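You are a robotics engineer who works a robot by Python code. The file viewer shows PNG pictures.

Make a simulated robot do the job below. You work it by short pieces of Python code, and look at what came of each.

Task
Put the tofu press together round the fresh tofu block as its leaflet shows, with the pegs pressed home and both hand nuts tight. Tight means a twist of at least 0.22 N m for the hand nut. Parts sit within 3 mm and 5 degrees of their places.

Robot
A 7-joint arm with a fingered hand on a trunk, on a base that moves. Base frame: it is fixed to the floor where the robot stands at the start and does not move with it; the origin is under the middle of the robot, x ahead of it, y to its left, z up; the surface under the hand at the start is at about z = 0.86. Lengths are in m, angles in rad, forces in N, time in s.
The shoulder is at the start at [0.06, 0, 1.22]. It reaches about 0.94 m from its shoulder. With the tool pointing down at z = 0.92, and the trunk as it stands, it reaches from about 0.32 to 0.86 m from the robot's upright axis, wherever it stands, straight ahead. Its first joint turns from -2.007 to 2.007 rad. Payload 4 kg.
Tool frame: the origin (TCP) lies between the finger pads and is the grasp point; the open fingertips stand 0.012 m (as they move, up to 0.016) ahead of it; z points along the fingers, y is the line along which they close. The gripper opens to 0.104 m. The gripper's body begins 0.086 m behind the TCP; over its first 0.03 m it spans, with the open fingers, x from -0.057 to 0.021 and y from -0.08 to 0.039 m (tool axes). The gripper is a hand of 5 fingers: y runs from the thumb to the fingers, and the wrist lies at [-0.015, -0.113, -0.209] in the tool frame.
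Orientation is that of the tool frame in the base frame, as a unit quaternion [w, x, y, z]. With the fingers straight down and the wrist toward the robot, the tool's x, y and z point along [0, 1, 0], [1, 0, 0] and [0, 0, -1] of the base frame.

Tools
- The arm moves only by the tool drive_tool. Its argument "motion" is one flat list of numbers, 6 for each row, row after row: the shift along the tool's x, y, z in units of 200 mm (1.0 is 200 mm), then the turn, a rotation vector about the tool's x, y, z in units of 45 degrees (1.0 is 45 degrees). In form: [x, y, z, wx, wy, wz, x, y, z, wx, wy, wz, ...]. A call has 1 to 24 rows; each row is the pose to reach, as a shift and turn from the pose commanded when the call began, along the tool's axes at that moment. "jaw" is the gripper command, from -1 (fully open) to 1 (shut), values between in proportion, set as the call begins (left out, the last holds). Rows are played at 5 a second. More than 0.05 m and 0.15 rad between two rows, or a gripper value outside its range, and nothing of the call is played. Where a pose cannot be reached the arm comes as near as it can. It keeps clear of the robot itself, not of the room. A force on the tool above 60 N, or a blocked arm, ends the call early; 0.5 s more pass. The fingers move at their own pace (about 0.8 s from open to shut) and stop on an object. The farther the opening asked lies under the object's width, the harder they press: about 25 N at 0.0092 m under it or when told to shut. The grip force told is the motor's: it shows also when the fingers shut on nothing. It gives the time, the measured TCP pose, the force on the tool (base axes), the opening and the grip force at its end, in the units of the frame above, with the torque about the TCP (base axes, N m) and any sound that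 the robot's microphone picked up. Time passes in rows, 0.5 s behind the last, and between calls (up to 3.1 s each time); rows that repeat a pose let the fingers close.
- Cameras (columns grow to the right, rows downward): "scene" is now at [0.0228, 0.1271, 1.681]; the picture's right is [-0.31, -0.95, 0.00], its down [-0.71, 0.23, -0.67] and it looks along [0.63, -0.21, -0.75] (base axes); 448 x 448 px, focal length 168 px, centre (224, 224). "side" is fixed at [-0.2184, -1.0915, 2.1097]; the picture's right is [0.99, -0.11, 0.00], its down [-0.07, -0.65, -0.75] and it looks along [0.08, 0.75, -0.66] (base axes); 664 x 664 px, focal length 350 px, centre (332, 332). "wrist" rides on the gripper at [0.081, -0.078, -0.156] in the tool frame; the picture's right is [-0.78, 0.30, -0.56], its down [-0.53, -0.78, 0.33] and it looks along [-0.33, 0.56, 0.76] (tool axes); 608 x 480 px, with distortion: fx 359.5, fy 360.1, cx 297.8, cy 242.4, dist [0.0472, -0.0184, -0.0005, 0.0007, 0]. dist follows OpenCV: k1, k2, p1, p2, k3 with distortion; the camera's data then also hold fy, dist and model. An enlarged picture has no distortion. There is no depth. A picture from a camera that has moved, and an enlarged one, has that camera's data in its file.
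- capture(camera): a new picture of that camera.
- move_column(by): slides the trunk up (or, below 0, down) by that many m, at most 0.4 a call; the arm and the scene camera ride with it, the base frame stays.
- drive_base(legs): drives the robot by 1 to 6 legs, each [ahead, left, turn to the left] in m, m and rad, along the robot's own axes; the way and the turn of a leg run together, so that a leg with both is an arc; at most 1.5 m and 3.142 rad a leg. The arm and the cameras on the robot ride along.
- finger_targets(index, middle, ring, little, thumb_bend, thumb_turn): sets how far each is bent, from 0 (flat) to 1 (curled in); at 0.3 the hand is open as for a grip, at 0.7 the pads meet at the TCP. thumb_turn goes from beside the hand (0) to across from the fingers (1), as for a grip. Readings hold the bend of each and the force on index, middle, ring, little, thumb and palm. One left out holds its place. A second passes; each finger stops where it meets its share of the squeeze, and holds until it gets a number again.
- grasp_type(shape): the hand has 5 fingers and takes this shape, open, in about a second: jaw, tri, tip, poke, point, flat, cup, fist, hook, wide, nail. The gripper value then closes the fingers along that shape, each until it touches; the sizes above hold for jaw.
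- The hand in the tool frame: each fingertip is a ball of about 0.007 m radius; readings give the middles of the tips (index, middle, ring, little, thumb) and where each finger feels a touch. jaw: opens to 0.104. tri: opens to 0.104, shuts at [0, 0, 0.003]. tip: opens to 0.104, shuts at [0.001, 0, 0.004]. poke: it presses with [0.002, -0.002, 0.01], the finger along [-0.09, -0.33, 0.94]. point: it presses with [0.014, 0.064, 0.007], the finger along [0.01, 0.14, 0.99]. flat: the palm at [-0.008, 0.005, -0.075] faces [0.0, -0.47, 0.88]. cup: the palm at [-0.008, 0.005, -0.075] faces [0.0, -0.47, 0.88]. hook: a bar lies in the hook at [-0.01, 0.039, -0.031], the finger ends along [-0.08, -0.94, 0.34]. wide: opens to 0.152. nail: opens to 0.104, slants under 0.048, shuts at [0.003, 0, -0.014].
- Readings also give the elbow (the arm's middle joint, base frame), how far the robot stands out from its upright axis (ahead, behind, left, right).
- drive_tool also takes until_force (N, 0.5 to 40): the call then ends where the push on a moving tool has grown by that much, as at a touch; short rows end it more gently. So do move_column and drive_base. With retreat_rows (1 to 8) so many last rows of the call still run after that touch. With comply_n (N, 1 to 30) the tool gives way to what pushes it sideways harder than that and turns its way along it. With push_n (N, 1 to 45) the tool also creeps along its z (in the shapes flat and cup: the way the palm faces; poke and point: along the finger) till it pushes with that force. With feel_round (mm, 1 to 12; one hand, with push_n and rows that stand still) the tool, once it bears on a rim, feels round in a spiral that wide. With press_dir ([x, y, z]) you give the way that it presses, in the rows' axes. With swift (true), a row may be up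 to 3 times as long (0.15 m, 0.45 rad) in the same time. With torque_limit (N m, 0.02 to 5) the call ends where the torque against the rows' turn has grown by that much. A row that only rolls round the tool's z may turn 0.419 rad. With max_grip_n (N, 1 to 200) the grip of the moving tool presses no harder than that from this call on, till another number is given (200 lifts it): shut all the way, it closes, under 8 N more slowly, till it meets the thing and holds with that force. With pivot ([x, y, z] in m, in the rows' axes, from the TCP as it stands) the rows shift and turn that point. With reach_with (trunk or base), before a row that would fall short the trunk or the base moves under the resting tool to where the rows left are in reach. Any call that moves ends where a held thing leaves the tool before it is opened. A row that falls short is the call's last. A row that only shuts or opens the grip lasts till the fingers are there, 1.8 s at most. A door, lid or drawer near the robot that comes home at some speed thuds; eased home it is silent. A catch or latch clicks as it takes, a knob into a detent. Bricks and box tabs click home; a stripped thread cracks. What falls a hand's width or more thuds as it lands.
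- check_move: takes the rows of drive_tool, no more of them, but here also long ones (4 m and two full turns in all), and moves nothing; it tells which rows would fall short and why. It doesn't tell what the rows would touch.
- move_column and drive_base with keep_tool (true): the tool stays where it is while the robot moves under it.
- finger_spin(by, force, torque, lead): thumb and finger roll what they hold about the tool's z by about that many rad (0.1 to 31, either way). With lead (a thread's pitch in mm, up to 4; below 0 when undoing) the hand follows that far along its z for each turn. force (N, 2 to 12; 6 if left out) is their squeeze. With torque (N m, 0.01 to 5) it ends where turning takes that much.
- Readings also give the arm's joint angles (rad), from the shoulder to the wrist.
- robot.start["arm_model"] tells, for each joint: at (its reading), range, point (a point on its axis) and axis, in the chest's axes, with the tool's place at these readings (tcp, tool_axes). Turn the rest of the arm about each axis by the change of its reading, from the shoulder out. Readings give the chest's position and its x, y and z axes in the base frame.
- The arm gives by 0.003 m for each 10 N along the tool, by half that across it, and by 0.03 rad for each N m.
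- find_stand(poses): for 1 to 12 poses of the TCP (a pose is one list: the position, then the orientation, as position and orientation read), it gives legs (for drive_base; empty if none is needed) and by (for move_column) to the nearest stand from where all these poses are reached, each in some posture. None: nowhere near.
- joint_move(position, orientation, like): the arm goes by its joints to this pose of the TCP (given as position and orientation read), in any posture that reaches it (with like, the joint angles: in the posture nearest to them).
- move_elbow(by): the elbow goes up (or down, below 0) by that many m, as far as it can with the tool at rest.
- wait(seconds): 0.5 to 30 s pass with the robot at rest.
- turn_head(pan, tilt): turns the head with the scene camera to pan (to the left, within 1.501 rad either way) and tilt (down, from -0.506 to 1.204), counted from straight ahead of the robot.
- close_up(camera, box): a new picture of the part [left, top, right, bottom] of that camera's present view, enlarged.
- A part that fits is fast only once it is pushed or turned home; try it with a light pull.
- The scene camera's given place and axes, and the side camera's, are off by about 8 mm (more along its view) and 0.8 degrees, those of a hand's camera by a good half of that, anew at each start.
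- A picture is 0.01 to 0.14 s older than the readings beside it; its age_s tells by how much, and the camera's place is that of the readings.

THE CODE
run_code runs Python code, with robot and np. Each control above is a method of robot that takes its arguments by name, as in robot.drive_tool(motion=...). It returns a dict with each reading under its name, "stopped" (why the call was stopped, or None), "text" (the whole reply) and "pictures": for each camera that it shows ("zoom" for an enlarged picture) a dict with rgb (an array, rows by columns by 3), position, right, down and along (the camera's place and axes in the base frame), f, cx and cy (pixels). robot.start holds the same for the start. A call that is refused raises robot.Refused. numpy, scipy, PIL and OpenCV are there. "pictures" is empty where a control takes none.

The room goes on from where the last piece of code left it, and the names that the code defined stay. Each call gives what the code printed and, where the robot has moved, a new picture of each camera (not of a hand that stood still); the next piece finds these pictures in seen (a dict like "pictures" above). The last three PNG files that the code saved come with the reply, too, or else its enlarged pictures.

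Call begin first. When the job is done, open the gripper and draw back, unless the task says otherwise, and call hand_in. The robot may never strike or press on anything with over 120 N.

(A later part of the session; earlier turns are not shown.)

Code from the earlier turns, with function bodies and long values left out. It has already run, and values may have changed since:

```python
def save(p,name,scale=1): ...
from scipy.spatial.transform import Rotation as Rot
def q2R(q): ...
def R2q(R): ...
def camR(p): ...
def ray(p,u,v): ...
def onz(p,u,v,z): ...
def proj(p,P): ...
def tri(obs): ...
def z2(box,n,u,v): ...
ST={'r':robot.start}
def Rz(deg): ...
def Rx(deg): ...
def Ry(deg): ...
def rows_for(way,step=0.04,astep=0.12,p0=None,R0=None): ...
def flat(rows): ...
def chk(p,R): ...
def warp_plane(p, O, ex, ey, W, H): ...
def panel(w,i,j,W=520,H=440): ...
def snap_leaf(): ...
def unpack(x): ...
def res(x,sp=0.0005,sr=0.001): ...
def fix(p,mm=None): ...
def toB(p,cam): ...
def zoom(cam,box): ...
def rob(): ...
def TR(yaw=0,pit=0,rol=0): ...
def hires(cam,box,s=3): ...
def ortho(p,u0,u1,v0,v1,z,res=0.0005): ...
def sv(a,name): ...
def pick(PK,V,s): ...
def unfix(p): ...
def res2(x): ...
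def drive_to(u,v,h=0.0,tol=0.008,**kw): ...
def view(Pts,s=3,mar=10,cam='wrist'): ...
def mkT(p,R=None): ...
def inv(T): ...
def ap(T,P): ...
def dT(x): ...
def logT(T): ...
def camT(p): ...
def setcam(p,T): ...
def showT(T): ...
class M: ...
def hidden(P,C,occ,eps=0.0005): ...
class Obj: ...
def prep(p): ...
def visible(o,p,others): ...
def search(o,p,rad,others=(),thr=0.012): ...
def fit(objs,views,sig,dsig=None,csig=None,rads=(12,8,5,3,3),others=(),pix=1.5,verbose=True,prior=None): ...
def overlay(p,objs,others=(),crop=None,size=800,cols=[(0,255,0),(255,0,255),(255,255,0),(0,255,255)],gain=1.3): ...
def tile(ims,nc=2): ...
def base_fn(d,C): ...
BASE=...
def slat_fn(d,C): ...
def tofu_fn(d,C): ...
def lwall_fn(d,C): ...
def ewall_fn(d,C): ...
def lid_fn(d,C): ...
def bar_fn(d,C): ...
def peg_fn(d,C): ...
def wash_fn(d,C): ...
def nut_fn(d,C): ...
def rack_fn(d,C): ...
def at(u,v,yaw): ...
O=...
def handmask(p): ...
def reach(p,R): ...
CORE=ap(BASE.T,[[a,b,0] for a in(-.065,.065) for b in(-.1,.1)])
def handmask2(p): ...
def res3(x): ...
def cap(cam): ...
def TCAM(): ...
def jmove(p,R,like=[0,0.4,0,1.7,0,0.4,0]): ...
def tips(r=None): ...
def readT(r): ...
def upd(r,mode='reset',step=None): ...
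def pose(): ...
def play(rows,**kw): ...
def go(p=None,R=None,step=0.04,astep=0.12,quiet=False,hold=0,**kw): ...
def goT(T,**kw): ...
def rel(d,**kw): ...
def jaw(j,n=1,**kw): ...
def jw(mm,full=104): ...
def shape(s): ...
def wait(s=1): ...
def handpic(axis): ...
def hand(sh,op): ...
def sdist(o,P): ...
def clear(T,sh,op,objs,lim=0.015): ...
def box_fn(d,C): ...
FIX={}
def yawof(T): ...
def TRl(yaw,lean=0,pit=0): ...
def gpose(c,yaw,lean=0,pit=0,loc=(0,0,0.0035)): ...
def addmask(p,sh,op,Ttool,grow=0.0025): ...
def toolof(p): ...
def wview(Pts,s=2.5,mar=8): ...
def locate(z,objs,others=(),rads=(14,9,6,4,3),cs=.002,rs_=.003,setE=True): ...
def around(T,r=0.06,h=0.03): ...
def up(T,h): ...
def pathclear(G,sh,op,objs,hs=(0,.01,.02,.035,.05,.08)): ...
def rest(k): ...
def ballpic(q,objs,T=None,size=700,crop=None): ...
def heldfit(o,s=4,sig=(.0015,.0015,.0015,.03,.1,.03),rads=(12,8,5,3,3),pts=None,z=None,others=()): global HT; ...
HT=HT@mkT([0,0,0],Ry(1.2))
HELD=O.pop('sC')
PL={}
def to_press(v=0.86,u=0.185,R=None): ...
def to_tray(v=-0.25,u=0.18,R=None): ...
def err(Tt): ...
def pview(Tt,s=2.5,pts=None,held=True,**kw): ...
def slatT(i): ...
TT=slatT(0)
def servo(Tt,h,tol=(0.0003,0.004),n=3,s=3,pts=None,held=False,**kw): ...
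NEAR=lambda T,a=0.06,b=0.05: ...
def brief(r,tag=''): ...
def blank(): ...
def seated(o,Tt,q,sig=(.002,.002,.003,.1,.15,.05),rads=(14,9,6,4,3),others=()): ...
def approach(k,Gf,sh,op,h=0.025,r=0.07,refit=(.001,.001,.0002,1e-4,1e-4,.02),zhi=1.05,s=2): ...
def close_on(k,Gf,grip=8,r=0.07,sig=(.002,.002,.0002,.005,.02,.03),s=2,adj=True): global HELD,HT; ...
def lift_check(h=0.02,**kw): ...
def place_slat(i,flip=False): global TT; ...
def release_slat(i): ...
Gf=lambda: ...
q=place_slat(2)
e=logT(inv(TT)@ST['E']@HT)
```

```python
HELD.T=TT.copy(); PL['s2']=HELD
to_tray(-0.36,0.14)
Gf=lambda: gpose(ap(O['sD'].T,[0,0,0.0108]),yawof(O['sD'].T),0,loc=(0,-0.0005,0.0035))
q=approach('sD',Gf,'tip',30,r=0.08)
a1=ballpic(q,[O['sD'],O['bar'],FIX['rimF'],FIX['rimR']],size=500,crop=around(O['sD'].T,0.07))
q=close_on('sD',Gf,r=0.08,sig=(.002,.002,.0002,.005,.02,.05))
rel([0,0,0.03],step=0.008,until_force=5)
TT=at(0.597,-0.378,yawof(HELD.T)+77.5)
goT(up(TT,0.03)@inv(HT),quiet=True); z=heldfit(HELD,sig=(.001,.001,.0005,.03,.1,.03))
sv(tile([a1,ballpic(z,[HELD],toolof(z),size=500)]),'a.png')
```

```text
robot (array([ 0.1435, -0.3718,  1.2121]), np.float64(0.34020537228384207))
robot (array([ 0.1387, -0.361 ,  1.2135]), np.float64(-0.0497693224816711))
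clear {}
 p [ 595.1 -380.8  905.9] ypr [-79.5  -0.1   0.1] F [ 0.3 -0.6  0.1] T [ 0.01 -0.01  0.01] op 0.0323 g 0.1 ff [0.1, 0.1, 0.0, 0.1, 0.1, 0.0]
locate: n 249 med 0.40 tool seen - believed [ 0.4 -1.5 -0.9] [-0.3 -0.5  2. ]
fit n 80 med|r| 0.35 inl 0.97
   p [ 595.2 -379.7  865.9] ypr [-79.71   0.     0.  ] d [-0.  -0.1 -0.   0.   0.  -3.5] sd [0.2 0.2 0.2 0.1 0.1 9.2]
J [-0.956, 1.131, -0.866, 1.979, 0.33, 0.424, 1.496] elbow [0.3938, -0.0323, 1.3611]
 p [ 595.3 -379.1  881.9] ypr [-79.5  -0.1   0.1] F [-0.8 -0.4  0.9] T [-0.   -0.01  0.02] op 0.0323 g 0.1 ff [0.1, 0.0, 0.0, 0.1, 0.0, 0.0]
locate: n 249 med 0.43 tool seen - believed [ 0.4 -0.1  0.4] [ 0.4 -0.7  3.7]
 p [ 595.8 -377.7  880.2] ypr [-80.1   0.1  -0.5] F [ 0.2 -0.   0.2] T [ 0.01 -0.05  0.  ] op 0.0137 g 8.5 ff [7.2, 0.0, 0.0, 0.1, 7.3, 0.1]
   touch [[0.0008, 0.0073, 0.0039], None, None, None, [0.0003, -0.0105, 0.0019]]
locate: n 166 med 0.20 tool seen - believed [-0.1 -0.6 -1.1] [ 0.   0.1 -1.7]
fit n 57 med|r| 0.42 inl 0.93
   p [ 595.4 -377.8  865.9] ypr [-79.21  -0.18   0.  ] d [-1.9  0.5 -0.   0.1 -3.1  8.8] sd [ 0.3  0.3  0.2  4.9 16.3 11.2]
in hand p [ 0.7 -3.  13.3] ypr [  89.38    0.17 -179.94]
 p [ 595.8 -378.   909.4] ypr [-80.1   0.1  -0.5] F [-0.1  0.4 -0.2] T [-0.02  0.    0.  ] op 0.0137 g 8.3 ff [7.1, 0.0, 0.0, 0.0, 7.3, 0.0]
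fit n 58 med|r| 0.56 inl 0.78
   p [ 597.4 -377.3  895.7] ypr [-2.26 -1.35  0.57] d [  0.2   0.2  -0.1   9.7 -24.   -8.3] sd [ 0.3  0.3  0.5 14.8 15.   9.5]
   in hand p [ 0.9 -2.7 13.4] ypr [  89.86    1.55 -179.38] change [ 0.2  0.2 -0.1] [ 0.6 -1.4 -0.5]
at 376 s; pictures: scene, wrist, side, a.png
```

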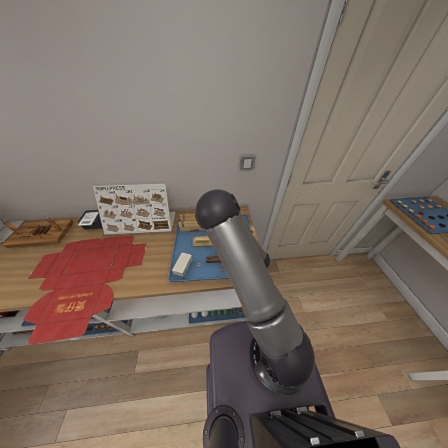

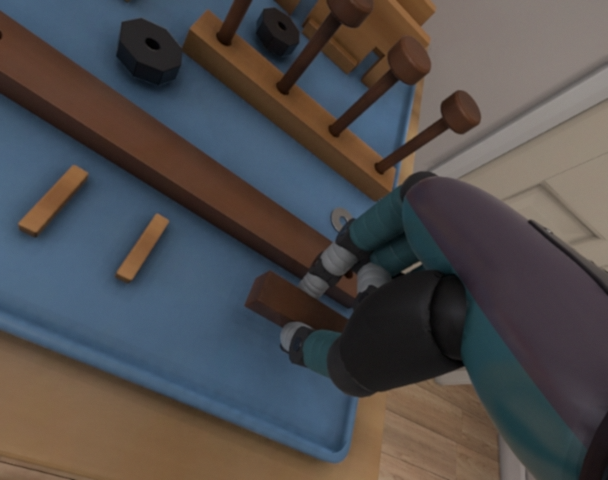

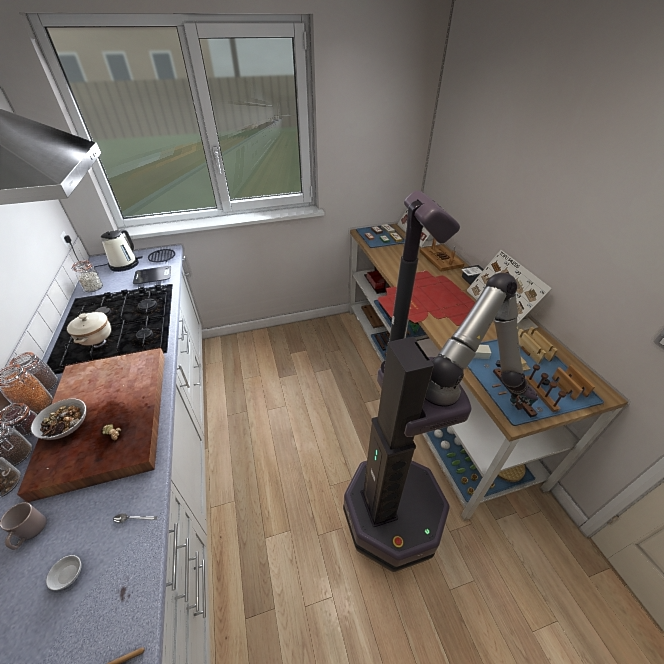

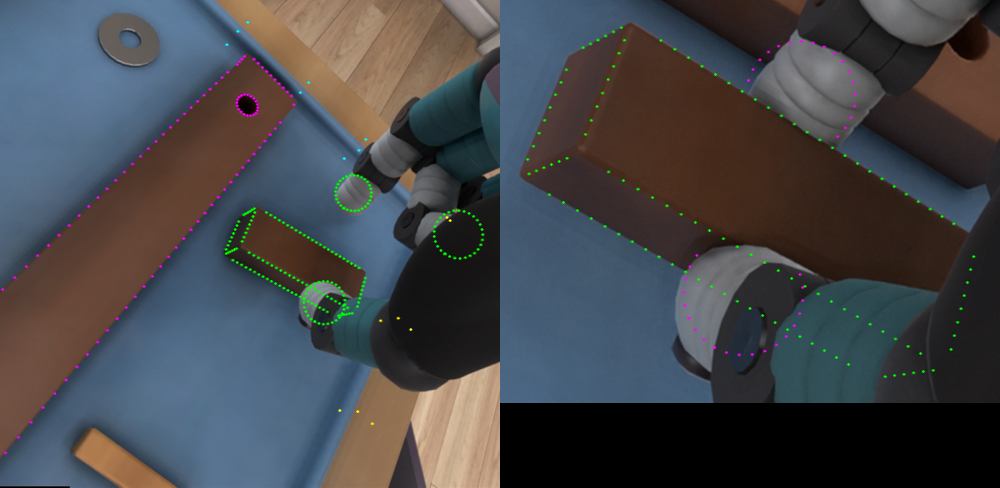

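```python
goT(up(TT,0.006)@inv(HT),step=0.008,quiet=True)
r=goT(up(TT,-0.002)@inv(HT),step=0.0008,until_force=2.5)
HELD.T=ST['E']@HT; HELD.T=at(HELD.T[0,3],HELD.T[1,3],yawof(HELD.T)); O['sD']=HELD
jaw(jw(30)); rel([0,0,0.06],step=0.015,quiet=True); rel([0,0,0.06],quiet=True)
z=wview(around(O['sD'].T,0.08),2); q,dd=locate(z,[o for k,o in O.items() if k!='sD'],others=[HELD]); fit(HELD,[q],(.003,.003,.0002,1e-4,1e-4,.05))
Gf=lambda: gpose(ap(O['sD'].T,[0,0,0.0112]),yawof(O['sD'].T)-90,0,loc=(0,-0.001,0.0035))
q=approach('sD',Gf,'tip',65,r=0.08,zhi=1.0)
q=close_on('sD',Gf,r=0.08); z=lift_check(sig=(.0005,.0005,.0003,.01,.02,.01))
to_press(R=TR(0,0))
q=place_slat(3)
e=logT(inv(TT)@ST['E']@HT)
if e[2]<0.0043: release_slat(3)
else: sv(overlay(q,[BASE,HELD],others=PL.values(),size=600),'a.png')
```

```text
p [ 601.1 -377.7  881.4] ypr [-1.9  1.6 -0.5] F [0.2 0.2 0.1] T [-0.01 -0.01  0.  ] op 0.0138 g 7.9 ff [7.2, 0.0, 0.0, 0.1, 7.0, 0.0]
    >> stopped in row 10: the force on the tool changed by as much as was asked
locate: n 292 med 0.23 tool seen - believed [ 0.4 -0.  -0.3] [-0.7  0.1  2. ]
fit n 114 med|r| 0.38 inl 0.94
   p [ 599.3 -376.6  865.7] ypr [-4.27  0.    0.  ] d [  1.2   0.2  -0.    0.    0.  -44.2] sd [0.2 0.3 0.2 0.1 0.1 9.5]
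clear {}
 p [ 597.6 -376.7  905.3] ypr [-94.4  -0.1  -0. ] F [-0.   0.5  0. ] T [-0.01  0.02  0.01] op 0.0639 g 0.0 ff [0.0, 0.0, 0.0, 0.1, 0.0, 0.0]
locate: n 303 med 0.39 tool seen - believed [-0.1 -1.5 -0.2] [0.  1.1 3.2]
fit n 102 med|r| 0.19 inl 1.00
   p [ 599.3 -376.6  865.7] ypr [-4.29  0.    0.  ] d [ 0.1  0.1 -0.   0.  -0.  -0.2] sd [0.1 0.2 0.2 0.1 0.1 7.3]
J [-0.871, 1.103, -0.794, 1.868, 0.178, 0.635, 1.82] elbow [0.4148, -0.0534, 1.3706]
 p [ 598.3 -375.6  881.1] ypr [-94.7   0.    0. ] F [-0.1 -0.2 -0.1] T [-0.   -0.02 -0.03] op 0.0639 g 0.0 ff [0.0, 0.0, 0.1, 0.0, 0.0, 0.1]
locate: n 289 med 0.45 tool seen - believed [-1.1 -0.5  0.5] [-0.4  1.9 -2.9]
 p [ 600.5 -376.   881. ] ypr [-94.4  -0.1  -0. ] F [-0.  -0.1  0.2] T [ 0.03 -0.01  0.01] op 0.0508 g 8.3 ff [7.5, 0.1, 0.1, 0.1, 7.7, 0.0]
   touch [[0.0, 0.0293, 0.0042], None, None, None, [-0.0007, -0.0269, 0.0027]]
locate: n 197 med 0.31 tool seen - believed [ 0.4 -0.8 -0.8] [ 0.4 -0.6  3.5]
fit n 70 med|r| 0.30 inl 0.99
   p [ 599.6 -376.7  865.7] ypr [-4.65  0.37  0.  ] d [ 0.3 -0.2 -0.   0.   6.5 -6.3] sd [ 0.2  0.5  0.2  5.  14.9  8.6]
in hand p [-0.2 -1.6 13.9] ypr [  0.55  -0.4  179.99]
 p [ 600.1 -374.6  899.9] ypr [-94.4  -0.1  -0. ] F [-0.6 -0.4 -0.4] T [ 0.04 -0.03  0.01] op 0.0507 g 8.1 ff [7.6, 0.0, 0.1, 0.0, 7.6, 0.0]
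fit n 70 med|r| 0.17 inl 0.96
   p [ 599.6 -376.6  885.8] ypr [-4.72  0.79  0.02] d [-0.  -0.1  0.   0.6  7.1 -0.7] sd [ 0.2  0.3  0.3  8.5 11.   4.9]
   in hand p [-0.3 -1.5 13.9] ypr [   0.6    -0.81 -179.98] change [-0.  -0.1  0. ] [ 0.   0.4 -0. ]
robot (array([0.1515, 0.8626, 1.2131]), np.float64(0.23002576579842504))
robot (array([0.1864, 0.8606, 1.213 ]), np.float64(0.03220915208656194))
[0.157, 0.269, 0.133, 2.059, -0.052, 0.168, 0.014] [0.1859, 0.8914, 1.5506]
 p [959.3 911.1 919.4] ypr [ 2.6 -0.2  0.9] F [0.9 0.6 0.7] T [0.   0.   0.01] op 0.0509 g 8.3 ff [7.5, 0.0, 0.1, 0.0, 7.5, 0.1]
locate: n 136 med 0.29 tool seen - believed [ 0.2  0.2 -0.4] [-0.2  0.4  0.6]
fit n 69 med|r| 0.48 inl 0.96
   p [958.2 910.5 904.7] ypr [92.   -1.54  0.05] d [  0.   -0.1   0.    1.6 -26.3   1.5] sd [ 0.2  0.3  0.2  9.1 11.5  6. ]
   in hand p [-0.2 -1.5 13.8] ypr [   0.51    0.7  -179.89] change [ 0.  -0.1  0. ] [ 0.1 -1.5  0.1]
   part vs target (target axes) mm [ 0.82 -0.77 19.11] deg [ 0.05 -1.54  0.19]
locate: n 131 med 0.50 tool seen - believed [-0.  -0.   0.2] [ 0.  -0.2  1.3]
   part vs target (target axes) mm [ 0.06 -0.02  7.32] deg [ 0.01 -0.01  0.1 ]
 p [957.4 910.6 901.8] ypr [ 2.4  0.1 -0.6] F [-0.3  1.3  1.7] T [ 0.03 -0.02  0.01] op 0.0507 g 7.9 ff [8.5, 0.1, 0.0, 0.0, 7.6, 0.0]
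    >> stopped in row 11: the force on the tool changed by as much as was asked
locate: n 125 med 0.50 tool seen - believed [ 0.7 -0.6  0.4] [-0.5 -0.1  0.4]
fit n 69 med|r| 0.36 inl 0.96
   p [957.3 909.5 888.2] ypr [92.23  0.1   0.31] d [-0.3 -0.   0.1  2.6  3.4  3.5] sd [ 0.2  0.3  0.3 15.3 12.9  8.6]
   in hand p [-0.5 -1.5 13.7] ypr [   0.31    0.51 -179.74] change [-0.3 -0.   0.1] [0.1 0.2 0.2]
   part vs target (target axes) mm [-0.19  0.19  2.6 ] deg [0.31 0.1  0.42]
locate: n 254 med 0.44 tool seen - believed [-0.5  0.5 -0.8] [-0.3  0.4  0. ]
fit n 76 med|r| 0.27 inl 0.92
   p [957.6 909.1 885.2] ypr [91.9  -0.42  0.88] d [-0.6 -0.1 -0.4 15.3 -7.3  1.5] sd [ 0.9  0.9  1.7 23.7 29.6 11.1]
   PLACED vs target mm [-0.57 -0.1  -0.36] deg [ 0.88 -0.42  0.09]
at 426 s; pictures: scene, wrist, side, a.png
```

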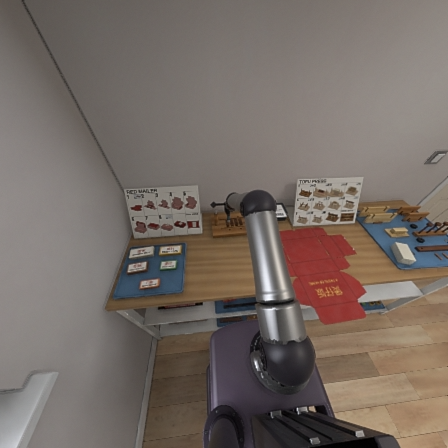

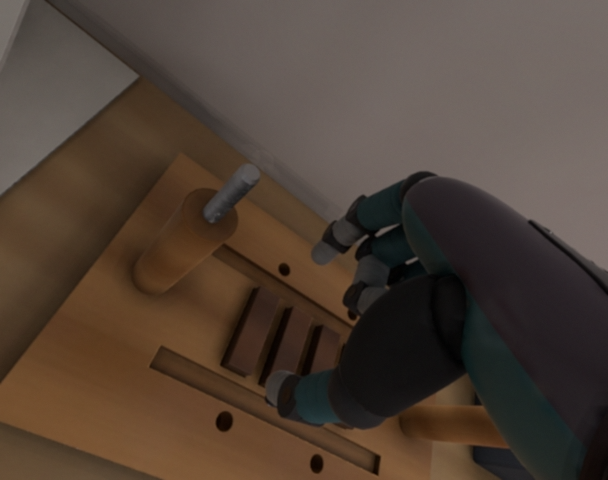

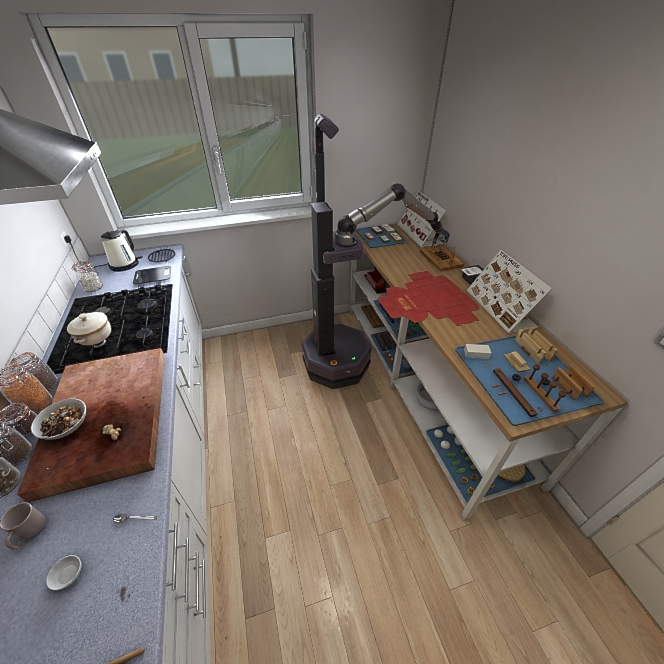

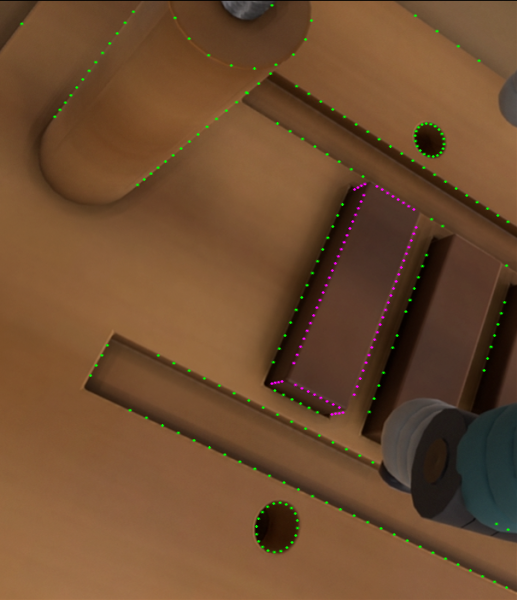

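```python
HELD.T=TT.copy(); PL['s3']=HELD
rel([0,0,0.12],quiet=True); VS=[]
for p,R in [([0.84,0.76,1.07],TR(10,-5)),([0.80,0.86,1.00],TR(-20,-15))]:
    go([p[0],p[1],1.08],R,quiet=True); go(p,R,hold=1,quiet=True); z=wview(CORE,2.5); q,dd=locate(z,[BASE],others=PL.values()); VS.append(q)
sl=[Obj(slat_fn,o.dims,o.T.copy()) for o in PL.values()]
fit(sl,VS,(.002,.002,.002,.05,.05,.03),rads=(6,4,3),others=[BASE])
a1=overlay(VS[1],sl,others=[BASE],size=600)
to_tray(-0.10,0.14)
shape('tri'); jaw(jw(76)); VS=[]
for p,R in [([0.60,-0.12,1.0],TR(0,0)),([0.64,-0.0,1.0],TR(-40,0)),([0.66,-0.10,1.0],TR(60,-10))]:
    go(p,R,hold=1,quiet=True); z=wview(np.vstack([around(O['tofu'].T,0.075,0.04),around(O['lid'].T,0.05),around(O['wA'].T,0.02)]),2); q,dd=locate(z,[o for k,o in O.items() if k!='tofu'],others=[O['tofu']]); VS.append(q)
fit(O['tofu'],VS,(.002,.002,.0003,1e-4,1e-4,.02),dict(tw=.002,tl=.002,th=.004),rads=(14,10,6,4,3))
sv(tile([a1]+[overlay(q,O['tofu'],size=500,gain=1) for q in VS]),'a.png')
```

```text
locate: n 405 med 0.25 tool seen - believed [-0.7 -0.  -0.1] [-0.   0.6 -1.2]
locate: n 374 med 0.23 tool seen - believed [0.9 0.9 0.3] [ 0.7 -1.7  0.1]
fit n 615 med|r| 0.31 inl 0.88
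   p [959.5 822.9 885.9] ypr [-88.29   1.11  -0.12] d [-0.2 -0.7  0.3 -2.1 19.4 -1.8] sd [ 0.4  0.5  0.4 13.5 25.1  9. ]
   p [960.  851.3 885.5] ypr [-87.87  -1.01   0.26] d [  0.4   0.7  -0.1   4.5 -17.7   5.7] sd [ 0.4  0.5  0.4 13.  26.7  8.4]
   p [958.9 880.  885.9] ypr [91.79  0.75 -0.71] d [ -0.7  -0.5   0.3 -12.4  13.1  -0.3] sd [ 0.4  0.5  0.4 10.5 26.3  7.3]
   p [957.6 909.4 886.1] ypr [92.22 -0.37 -0.59] d [ -0.3  -0.2   0.5 -10.3  -6.4   7.1] sd [ 0.4  0.4  0.4 10.5 26.1  6.7]
robot (array([ 0.1406, -0.1009,  1.2124]), np.float64(-0.0026413458117495736))
robot (array([ 0.1406, -0.1009,  1.2124]), np.float64(-0.0026413458117495736))
locate: n 411 med 0.29 tool seen - believed [ 0.1 -0.2  0.5] [-0.4 -0.2  1.2]
locate: n 464 med 0.36 tool seen - believed [-0.8  0.8  0.2] [0.3 0.9 0.7]
locate: n 175 med 0.20 tool seen - believed [-1.6  0.7 -0.3] [0.7 0.4 0.5]
fit n 435 med|r| 0.26 inl 0.89
   p [637.  -42.  866.5] ypr [68.39 -0.   -0.  ] d [-0.1 -0.1  0.2 -0.  -0.  -1.2] sd [0.1 0.1 0.3 0.1 0.1 2.4]
   {'tw': 58.19, 'tl': 112.38, 'th': 40.78}
at 453 s; pictures: scene, wrist, side, a.png
```

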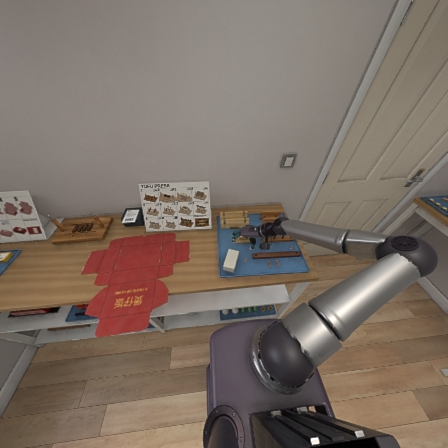

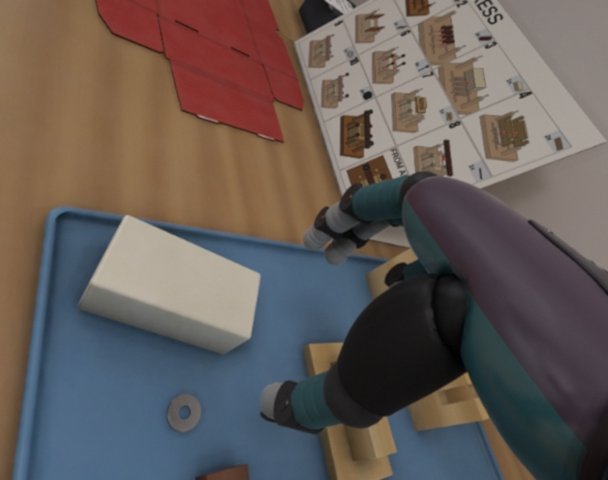

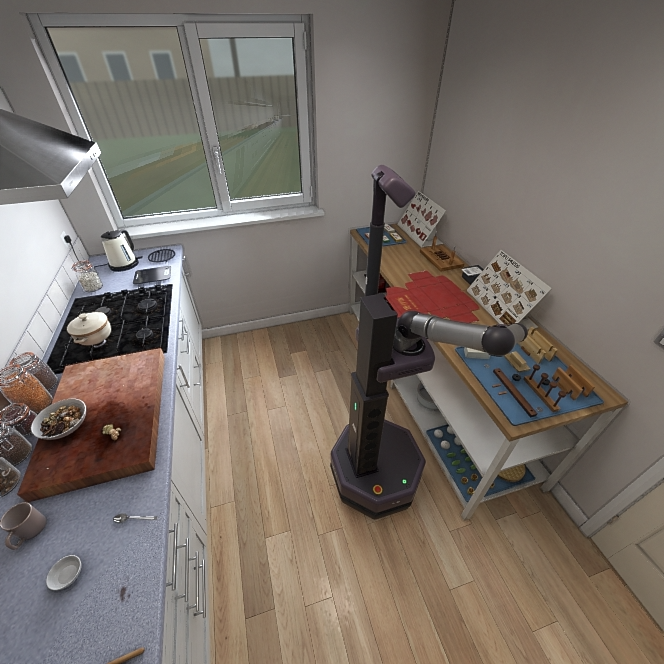

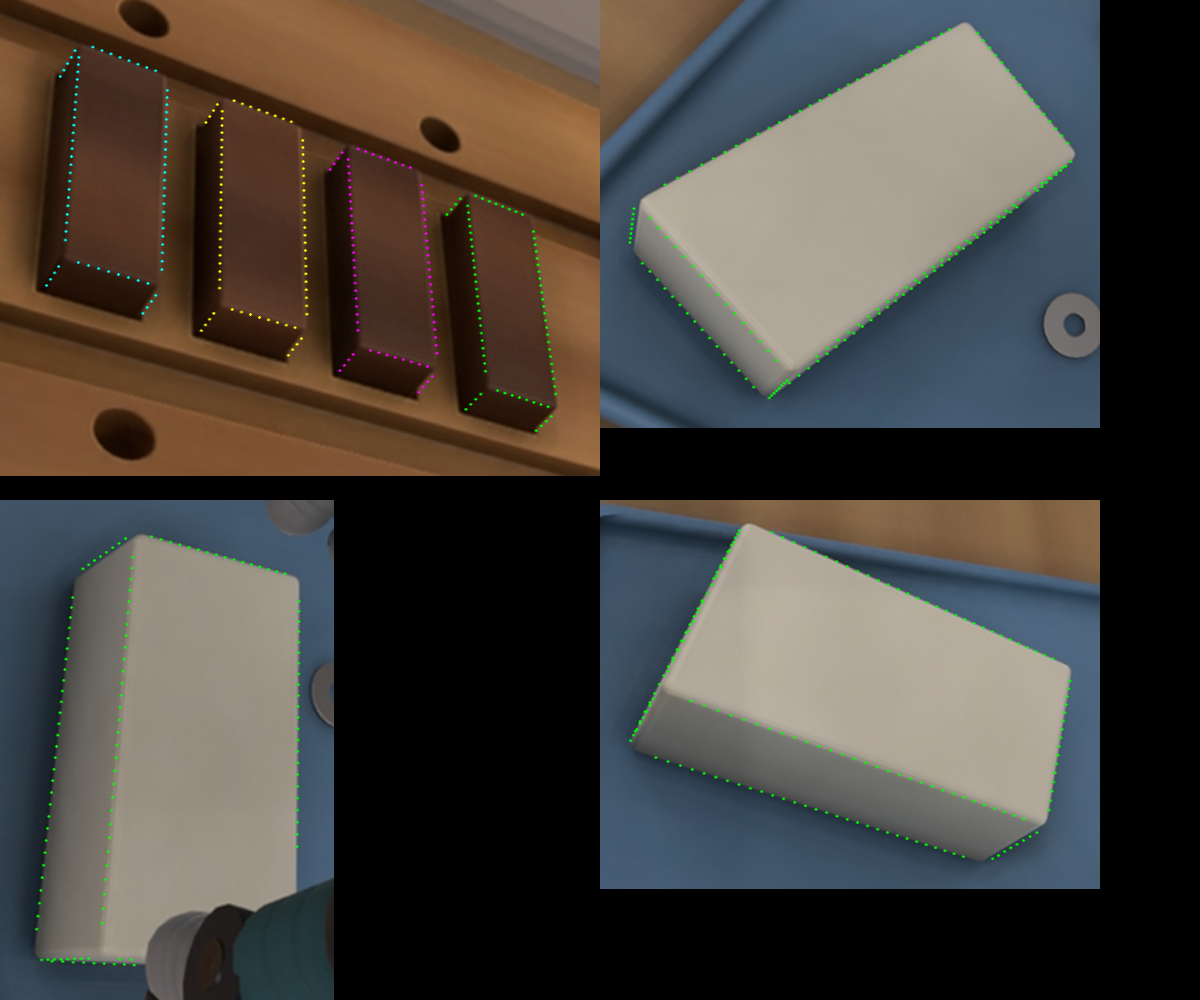

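```python
print(ST['r']['elbow'])
rel([0,0,0.06],quiet=True)
r=upd(robot.move_elbow(by=0.3)); print(r['elbow'],r['joint angles'])
Gf=lambda: gpose(ap(O['tofu'].T,[0,0,0.026]),yawof(O['tofu'].T),0,loc=(0,-0.001,0.0035))
q=approach('tofu',Gf,'tri',74,h=0.035,r=0.12,zhi=1.03)
q=close_on('tofu',Gf,grip=5,r=0.12,sig=(.002,.002,.0002,.003,.003,.02))
r=wait(1); brief(r)
r=rel([0,0,0.008],step=0.001,hold=3)
z=heldfit(HELD,s=2.5,sig=(.001,.001,.002,.05,.05,.02)); print(ST['r'].get('touch'))
sv(ballpic(z,[HELD],toolof(z),size=600),'a.png')
```

```text
[0.3948, -0.3311, 1.3488]
[0.3911, -0.142, 1.5033] [0.581, 0.59, 0.319, 1.847, 0.956, 0.801, -2.091]
clear {}
 p [637.5 -39.6 931.1] ypr [68.8 -0.1 -0.2] F [-0.9  0.4  0.6] T [-0.02  0.03 -0.01] op 0.0746 g 0.0 ff [0.1, 0.0, 0.1, 0.0, 0.0, 0.0]
locate: n 175 med 0.28 tool seen - believed [-1.8  1.5  0.6] [-0.7 -0.3  2.2]
fit n 111 med|r| 0.23 inl 0.95
   p [637.1 -42.  866.5] ypr [68.42 -0.   -0.  ] d [ 0.  -0.   0.  -0.  -0.   0.5] sd [0.2 0.1 0.2 0.1 0.1 4. ]
J [0.408, 0.852, 0.354, 1.857, 0.871, 0.492, -2.171] elbow [0.4699, -0.1269, 1.4459]
 p [637.9 -44.4 896.1] ypr [68.2  0.1  0.1] F [-0.6  0.3 -0.1] T [ 0.02 -0.   -0.01] op 0.0746 g 0.0 ff [0.1, 0.0, 0.0, 0.0, 0.1, 0.1]
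locate: n 160 med 0.29 tool seen - believed [ 0.3 -1.7 -0.2] [-1.6 -0.1 -1.3]
 p [639.4 -42.6 895.8] ypr [68.2  0.   0.1] F [0.1 0.4 0. ] T [0.   0.01 0.01] op 0.0539 g 5.1 ff [2.3, 2.6, 0.0, 0.1, 4.2, 0.0]
   touch [[0.0093, 0.0284, 0.0034], [-0.0089, 0.0282, 0.0036], None, None, [0.0001, -0.0297, 0.0033]]
locate: n 56 med 0.30 tool seen - believed [-0.5 -0.6  0.1] [-0.2 -0.1 -1.2]
fit n 89 med|r| 0.25 inl 0.91
   p [636.4 -43.8 866.5] ypr [68.92 -0.04 -0.02] d [-1.9 -0.   0.  -0.3 -0.7  8.7] sd [0.2 0.2 0.2 2.6 2.8 4.4]
in hand p [-0.2 -2.1 29.5] ypr [ 89.41   0.06 179.98]
 p [639.4 -42.6 895.9] ypr [68.2  0.1  0.1] F [0.4 0.6 0.1] T [-0.03 -0.02  0.01] op 0.0538 g 5.3 ff [2.2, 2.8, 0.0, 0.1, 4.3, 0.0]
 p [640.4 -42.4 903.5] ypr [68.2  0.1  0.1] F [-0.2 -0.2 -2.9] T [ 0.01 -0.    0.02] op 0.0537 g 4.8 ff [2.6, 2.0, 0.0, 0.0, 4.3, 0.0]
fit n 92 med|r| 0.13 inl 0.91
   p [636.7 -43.9 873.7] ypr [68.41 -0.13 -0.37] d [-0.1 -0.  -0.7 -6.3 -1.7 -8.5] sd [0.3 0.2 0.5 4.5 5.  3.5]
   in hand p [-0.2 -2.2 30.2] ypr [ 89.89   0.16 179.62] change [-0.1 -0.  -0.7] [-0.4 -0.1 -0.5]
[[0.008, 0.0277, 0.0046], [-0.0094, 0.0275, 0.0041], None, None, [0.0012, -0.0303, 0.0032]]
at 471 s; pictures: scene, wrist, side, a.png
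```

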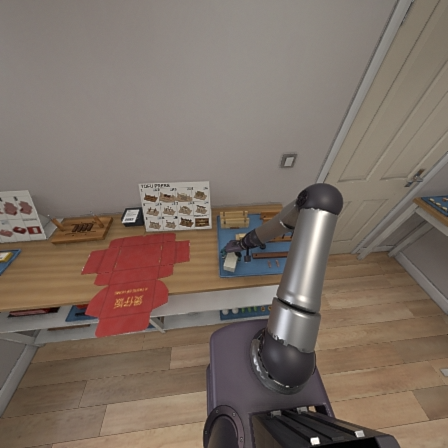

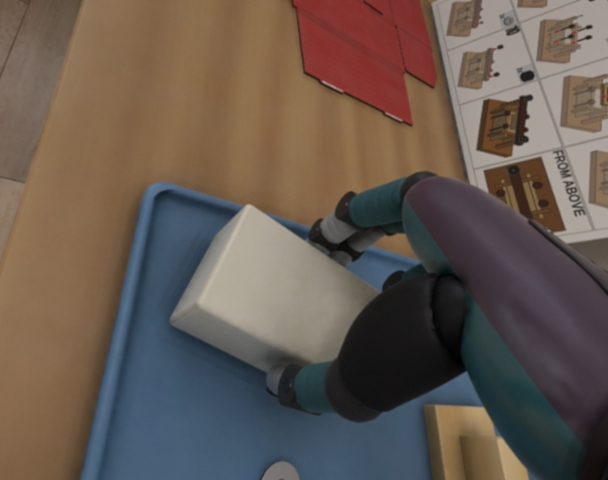

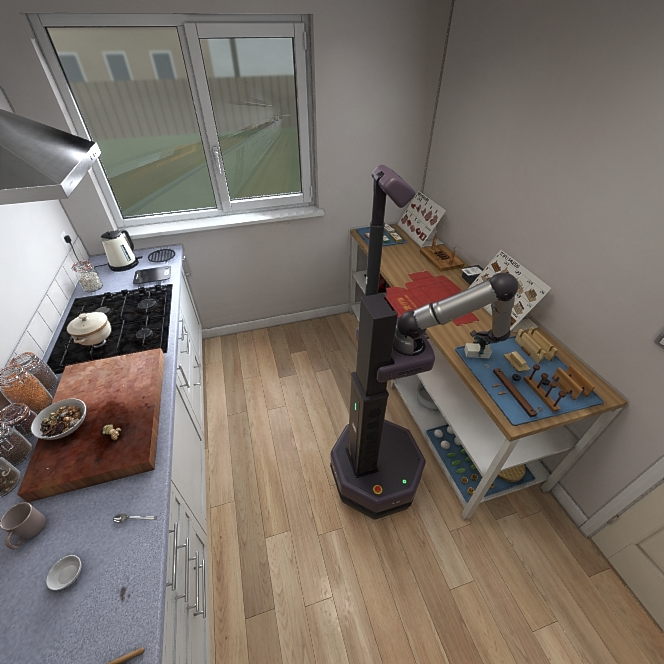

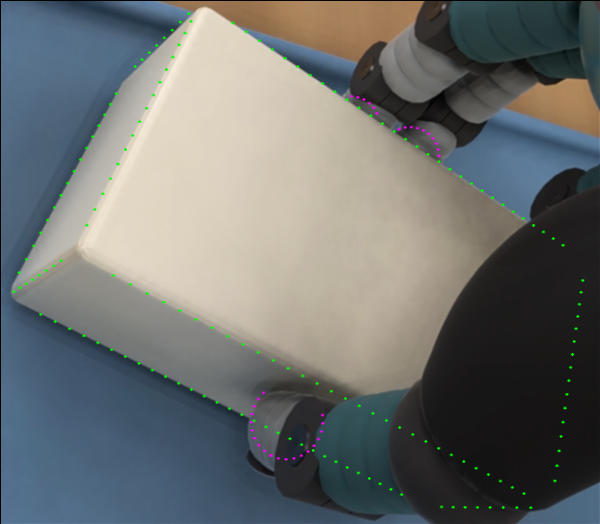

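```python
r=wait(10); brief(r)
z=heldfit(HELD,s=2.5,sig=(.001,.001,.002,.05,.05,.02)); print(ST['r'].get('touch'))
rel([0,0,0.012],step=0.012); rel([0,0,-0.010],step=0.012,hold=2)
z=heldfit(HELD,s=2.5,sig=(.001,.001,.002,.05,.05,.02)); blank()
```

```text
p [640.4 -42.6 903.5] ypr [68.2  0.1  0.1] F [-0.  -0.1 -2.8] T [0.   0.   0.02] op 0.0538 g 5.5 ff [2.0, 2.2, 0.0, 0.1, 4.3, 0.0]
fit n 89 med|r| 0.08 inl 0.90
   p [637.2 -44.2 874.1] ypr [69.48 -0.32 -1.14] d [ -0.1  -0.6   0.4 -13.4  -3.5  18.5] sd [0.3 0.2 0.5 4.6 5.  3.9]
   in hand p [-0.8 -2.2 29.8] ypr [ 88.83   0.35 178.85] change [-0.1 -0.6  0.4] [-0.8 -0.2  1.1]
[[0.0088, 0.028, 0.0037], [-0.0079, 0.0283, 0.0041], None, None, [0.0003, -0.0297, 0.0029]]
 p [638.6 -40.3 913.7] ypr [68.2  0.1  0.1] F [-0.3 -0.1 -2.9] T [ 0.03 -0.02  0.  ] op 0.0541 g 5.3 ff [2.0, 2.1, 0.1, 0.0, 4.1, 0.0]
 p [639.7 -41.3 905.6] ypr [68.2  0.1  0.1] F [ 0.3  0.7 -3.2] T [-0.04 -0.    0.  ] op 0.0541 g 5.0 ff [2.1, 2.1, 0.0, 0.0, 4.2, 0.0]
fit n 91 med|r| 0.14 inl 0.91
   p [637.4 -43.9 875.7] ypr [69.   -0.59 -1.17] d [ 0.1  0.2 -0.2 -0.9 -4.9 -8.1] sd [0.3 0.2 0.5 4.6 5.  3.5]
   in hand p [-0.5 -2.1 30. ] ypr [ 89.29   0.64 178.8 ] change [ 0.1  0.2 -0.2] [-0.  -0.3 -0.5]
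at 482 s; pictures: scene, wrist, side, a.png
```

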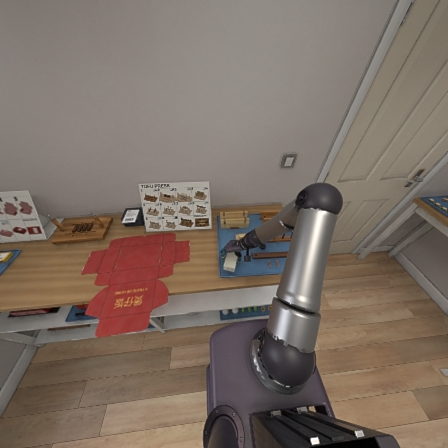

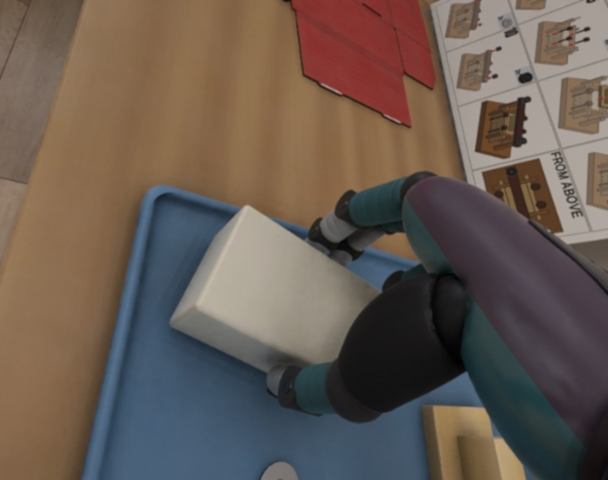

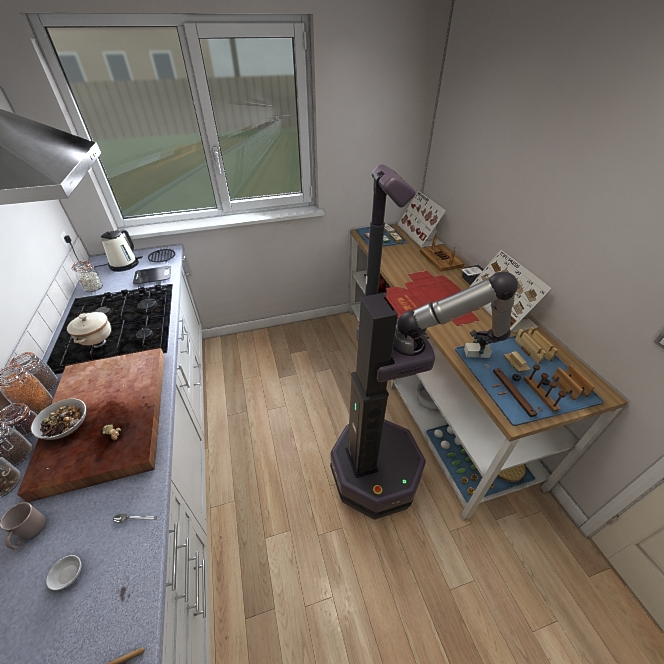

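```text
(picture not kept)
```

```python
HT=mkT([-0.0003,-0.0021,0.030],Rot.from_euler('ZYX',[89.6,0.3,179.5],degrees=True).as_matrix())
jaw(1,max_grip_n=6)
rel([0,0,0.05],step=0.008,quiet=True)
c,h=rob(); go([0.66,c[1],0.955],TR(0,0),step=0.01,astep=0.06)
drive_to(0.155,0.86,tol=0.02); brief(ST['r']); drive_to(0.185,0.86,tol=0.005)
print(ST['r']['joint angles'],ST['r']['elbow'])
TT=BASE.T@mkT([0,0,0.0105]); G=TT@inv(HT)
go([pose()[0][0],G[1,3],G[2,3]+0.045],G[:3,:3],step=0.01,quiet=True)
print(pathclear(G,'tri',72,{'B':BASE}))
r=goT(up(G,0.045),step=0.015,until_force=4,hold=1)
q=pview(TT,2.5,pts=np.vstack([CORE,ap(BASE.T,[[0,0.115,0.13]])]),sig=(.001,.001,.0005,.01,.01,.01),rads=(6,4,3))
sv(overlay(q,[BASE,HELD],others=PL.values(),size=700,gain=1),'a.png')
```

```text
p [ 661.2 -100.7  955.1] ypr [0.2 0.2 0.3] F [-0.  -0.1 -3.6] T [ 0.01 -0.01  0.02] op 0.0528 g 5.8 ff [3.1, 2.5, 0.1, 0.0, 5.6, 0.0]
robot (array([0.1531, 0.8478, 1.2147]), np.float64(0.35814342278947997))
 p [671.8 850.6 954.9] ypr [0.6 0.1 0.3] F [-0.6  0.9 -3.1] T [0.01 0.03 0.03] op 0.0531 g 5.5 ff [2.9, 2.8, 0.0, 0.0, 5.7, 0.0]
robot (array([0.186 , 0.8589, 1.2155]), np.float64(-0.03749223962654291))
[0.949, 1.15, 1.117, 2.087, 0.958, -0.764, -1.63] [0.3168, 0.6669, 1.3569]
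{}
 p [959.6 866.4 974.3] ypr [1.2 0.5 0.6] F [-0.7  0.3 -3.3] T [ 0.01  0.02 -0.02] op 0.0531 g 6.1 ff [3.0, 2.9, 0.0, 0.1, 6.1, 0.1]
locate: n 396 med 0.36 tool seen - believed [-0.3 -0.6 -0.5] [ 1.4  0.  -0.8]
fit n 91 med|r| 0.22 inl 0.85
   p [957.3 865.1 944.3] ypr [ 2.23 -0.01  0.24] d [-0.6 -0.3 -0.2  1.1 -1.7  9.9] sd [0.2 0.2 0.4 4.2 4.7 3.6]
   in hand p [-0.7 -2.7 30.2] ypr [ 89.03   0.39 179.56] change [-0.6 -0.3 -0.2] [ 0.1 -0.1  0.6]
   part vs target (target axes) mm [-1.56 -1.03 43.17] deg [ 0.24 -0.01  0.42]
at 507 s; pictures: scene, wrist, side, a.png
```

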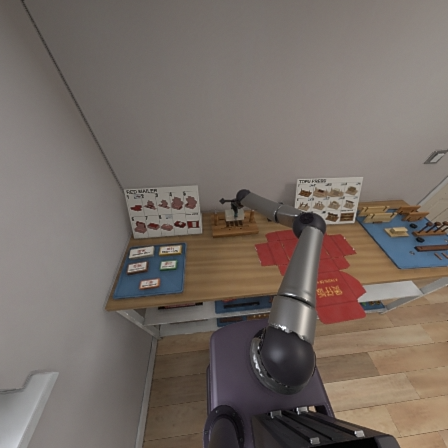

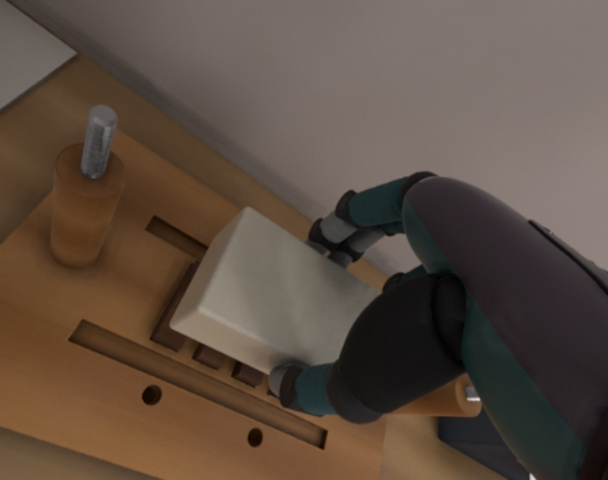

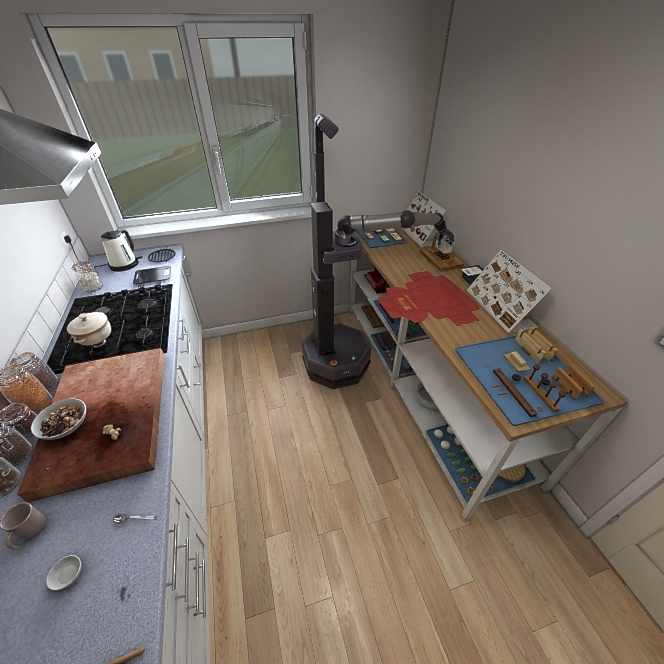

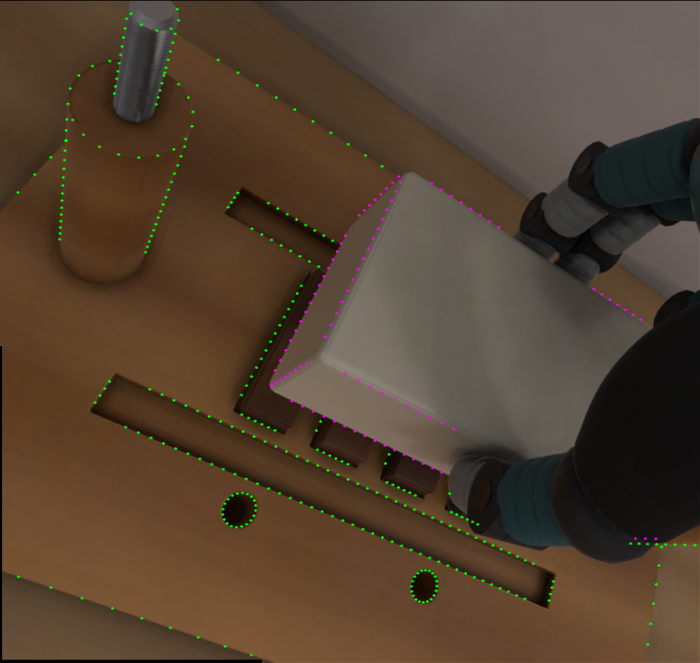

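```python
HT=mkT([-0.0004,-0.0023,0.030],Rot.from_euler('ZYX',[89.4,0.2,179.7],degrees=True).as_matrix())
PTS=np.vstack([CORE,ap(BASE.T,[[0,0.115,0.13]])])
q=servo(TT,0.005,pts=PTS,n=2,s=2.5,tol=(0.0006,0.01))
r=goT(up(TT,-0.003)@inv(HT),step=0.0006,until_force=2.5)
r=wait(1); brief(r)
if r['mean force'][2]<-1.2: r=rel([0,0,-0.0006],hold=2)
q=pview(TT,2.5,pts=PTS,held=False)
r=jaw(jw(62)); r=jaw(jw(72)); brief(r)
rel([0,0,0.07],step=0.01,quiet=True); rel([0,0,0.06],quiet=True)
def multi(poses,pts,objs,others=(),s=2.2,zsafe=1.08):
    VS=[]
    for p,R in poses:
        if pose()[0][2]<zsafe-0.003: go([*pose()[0][:2],zsafe],quiet=True)
        if not reach([p[0],p[1],max(p[2],zsafe)],R): continue
        go([p[0],p[1],max(p[2],zsafe)],R,quiet=True,hold=1)
        if p[2]<zsafe: go(p,R,hold=1,quiet=True)
        z=wview(pts,s); q,dd=locate(z,objs,others=others); VS.append(q)
    return VS
VS=multi([([0.92,0.74,1.08],TR(0,0)),([0.88,0.92,1.08],TR(-45,0))],np.vstack([CORE,up(BASE.T,0.06)[:3,3]]),[BASE],[HELD]+list(PL.values()))
fit(HELD,VS,(.002,.002,.002,.01,.01,.03),others=[BASE]); print((logT(inv(TT)@HELD.T)*1000).round(1))
sv(tile([overlay(q,HELD,others=[BASE],size=500,gain=1,crop=CORE) for q in VS]),'a.png')
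```

```text
locate: n 270 med 0.41 tool seen - believed [0.  0.9 0.4] [-1.5 -1.7  1.7]
   part vs target (target axes) mm [0.16 1.13 5.58] deg [-0.12 -0.13  0.13]
locate: n 271 med 0.42 tool seen - believed [ 0.   0.5 -0.5] [-1.9 -1.8  1.8]
   part vs target (target axes) mm [0.09 0.47 4.48] deg [-0.13 -0.13  0.12]
 p [962.3 866.6 933.3] ypr [1.4 0.6 0.1] F [-0.  -0.7 -0.8] T [-0.02 -0.03 -0.02] op 0.0532 g 5.7 ff [3.2, 2.8, 0.1, 0.1, 6.2, 0.0]
    >> stopped in row 11: the force on the tool changed by as much as was asked
 p [961.6 866.3 933.3] ypr [1.4 0.5 0.2] F [-0.1  0.1 -1.6] T [-0.01 -0.01 -0.02] op 0.0531 g 6.0 ff [3.4, 3.2, 0.1, 0.0, 6.1, 0.1]
 p [961.9 866.3 933.3] ypr [1.4 0.5 0.2] F [-0.2  0.1 -1.4] T [-0.01 -0.05 -0.01] op 0.0532 g 6.6 ff [3.1, 2.8, 0.0, 0.0, 6.4, 0.0]
locate: n 271 med 0.45 tool seen - believed [-0.2 -0.3  0.1] [ 0.6  0.4 -0.4]
   part vs target (target axes) mm [ 0.58 -0.59  1.52] deg [-0.09  0.34  0.12]
 p [960.6 866.  931.8] ypr [1.4 0.6 0.1] F [ 0.   0.4 -0. ] T [ 0.02 -0.02  0.03] op 0.0717 g 0.1 ff [0.0, 0.0, 0.1, 0.1, 0.0, 0.0]
locate: n 260 med 0.24 tool seen - believed [ 0.1 -0.1 -1. ] [ 1.4  0.3 -2.4]
locate: n 382 med 0.25 tool seen - believed [-1.6 -1.2  1.9] [-1.5 -1.1  0.3]
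fit n 277 med|r| 0.16 inl 0.91
   p [958.7 865.9 902.2] ypr [ 1.71  0.24 -0.11] d [-0.7  0.3 -0.4 -0.4 -1.8 -3.9] sd [0.2 0.2 0.4 7.1 5.1 3.6]
[-0.2 -0.3  1.1 -1.9  4.1 -1.8]
at 524 s; pictures: scene, wrist, side, a.png
```

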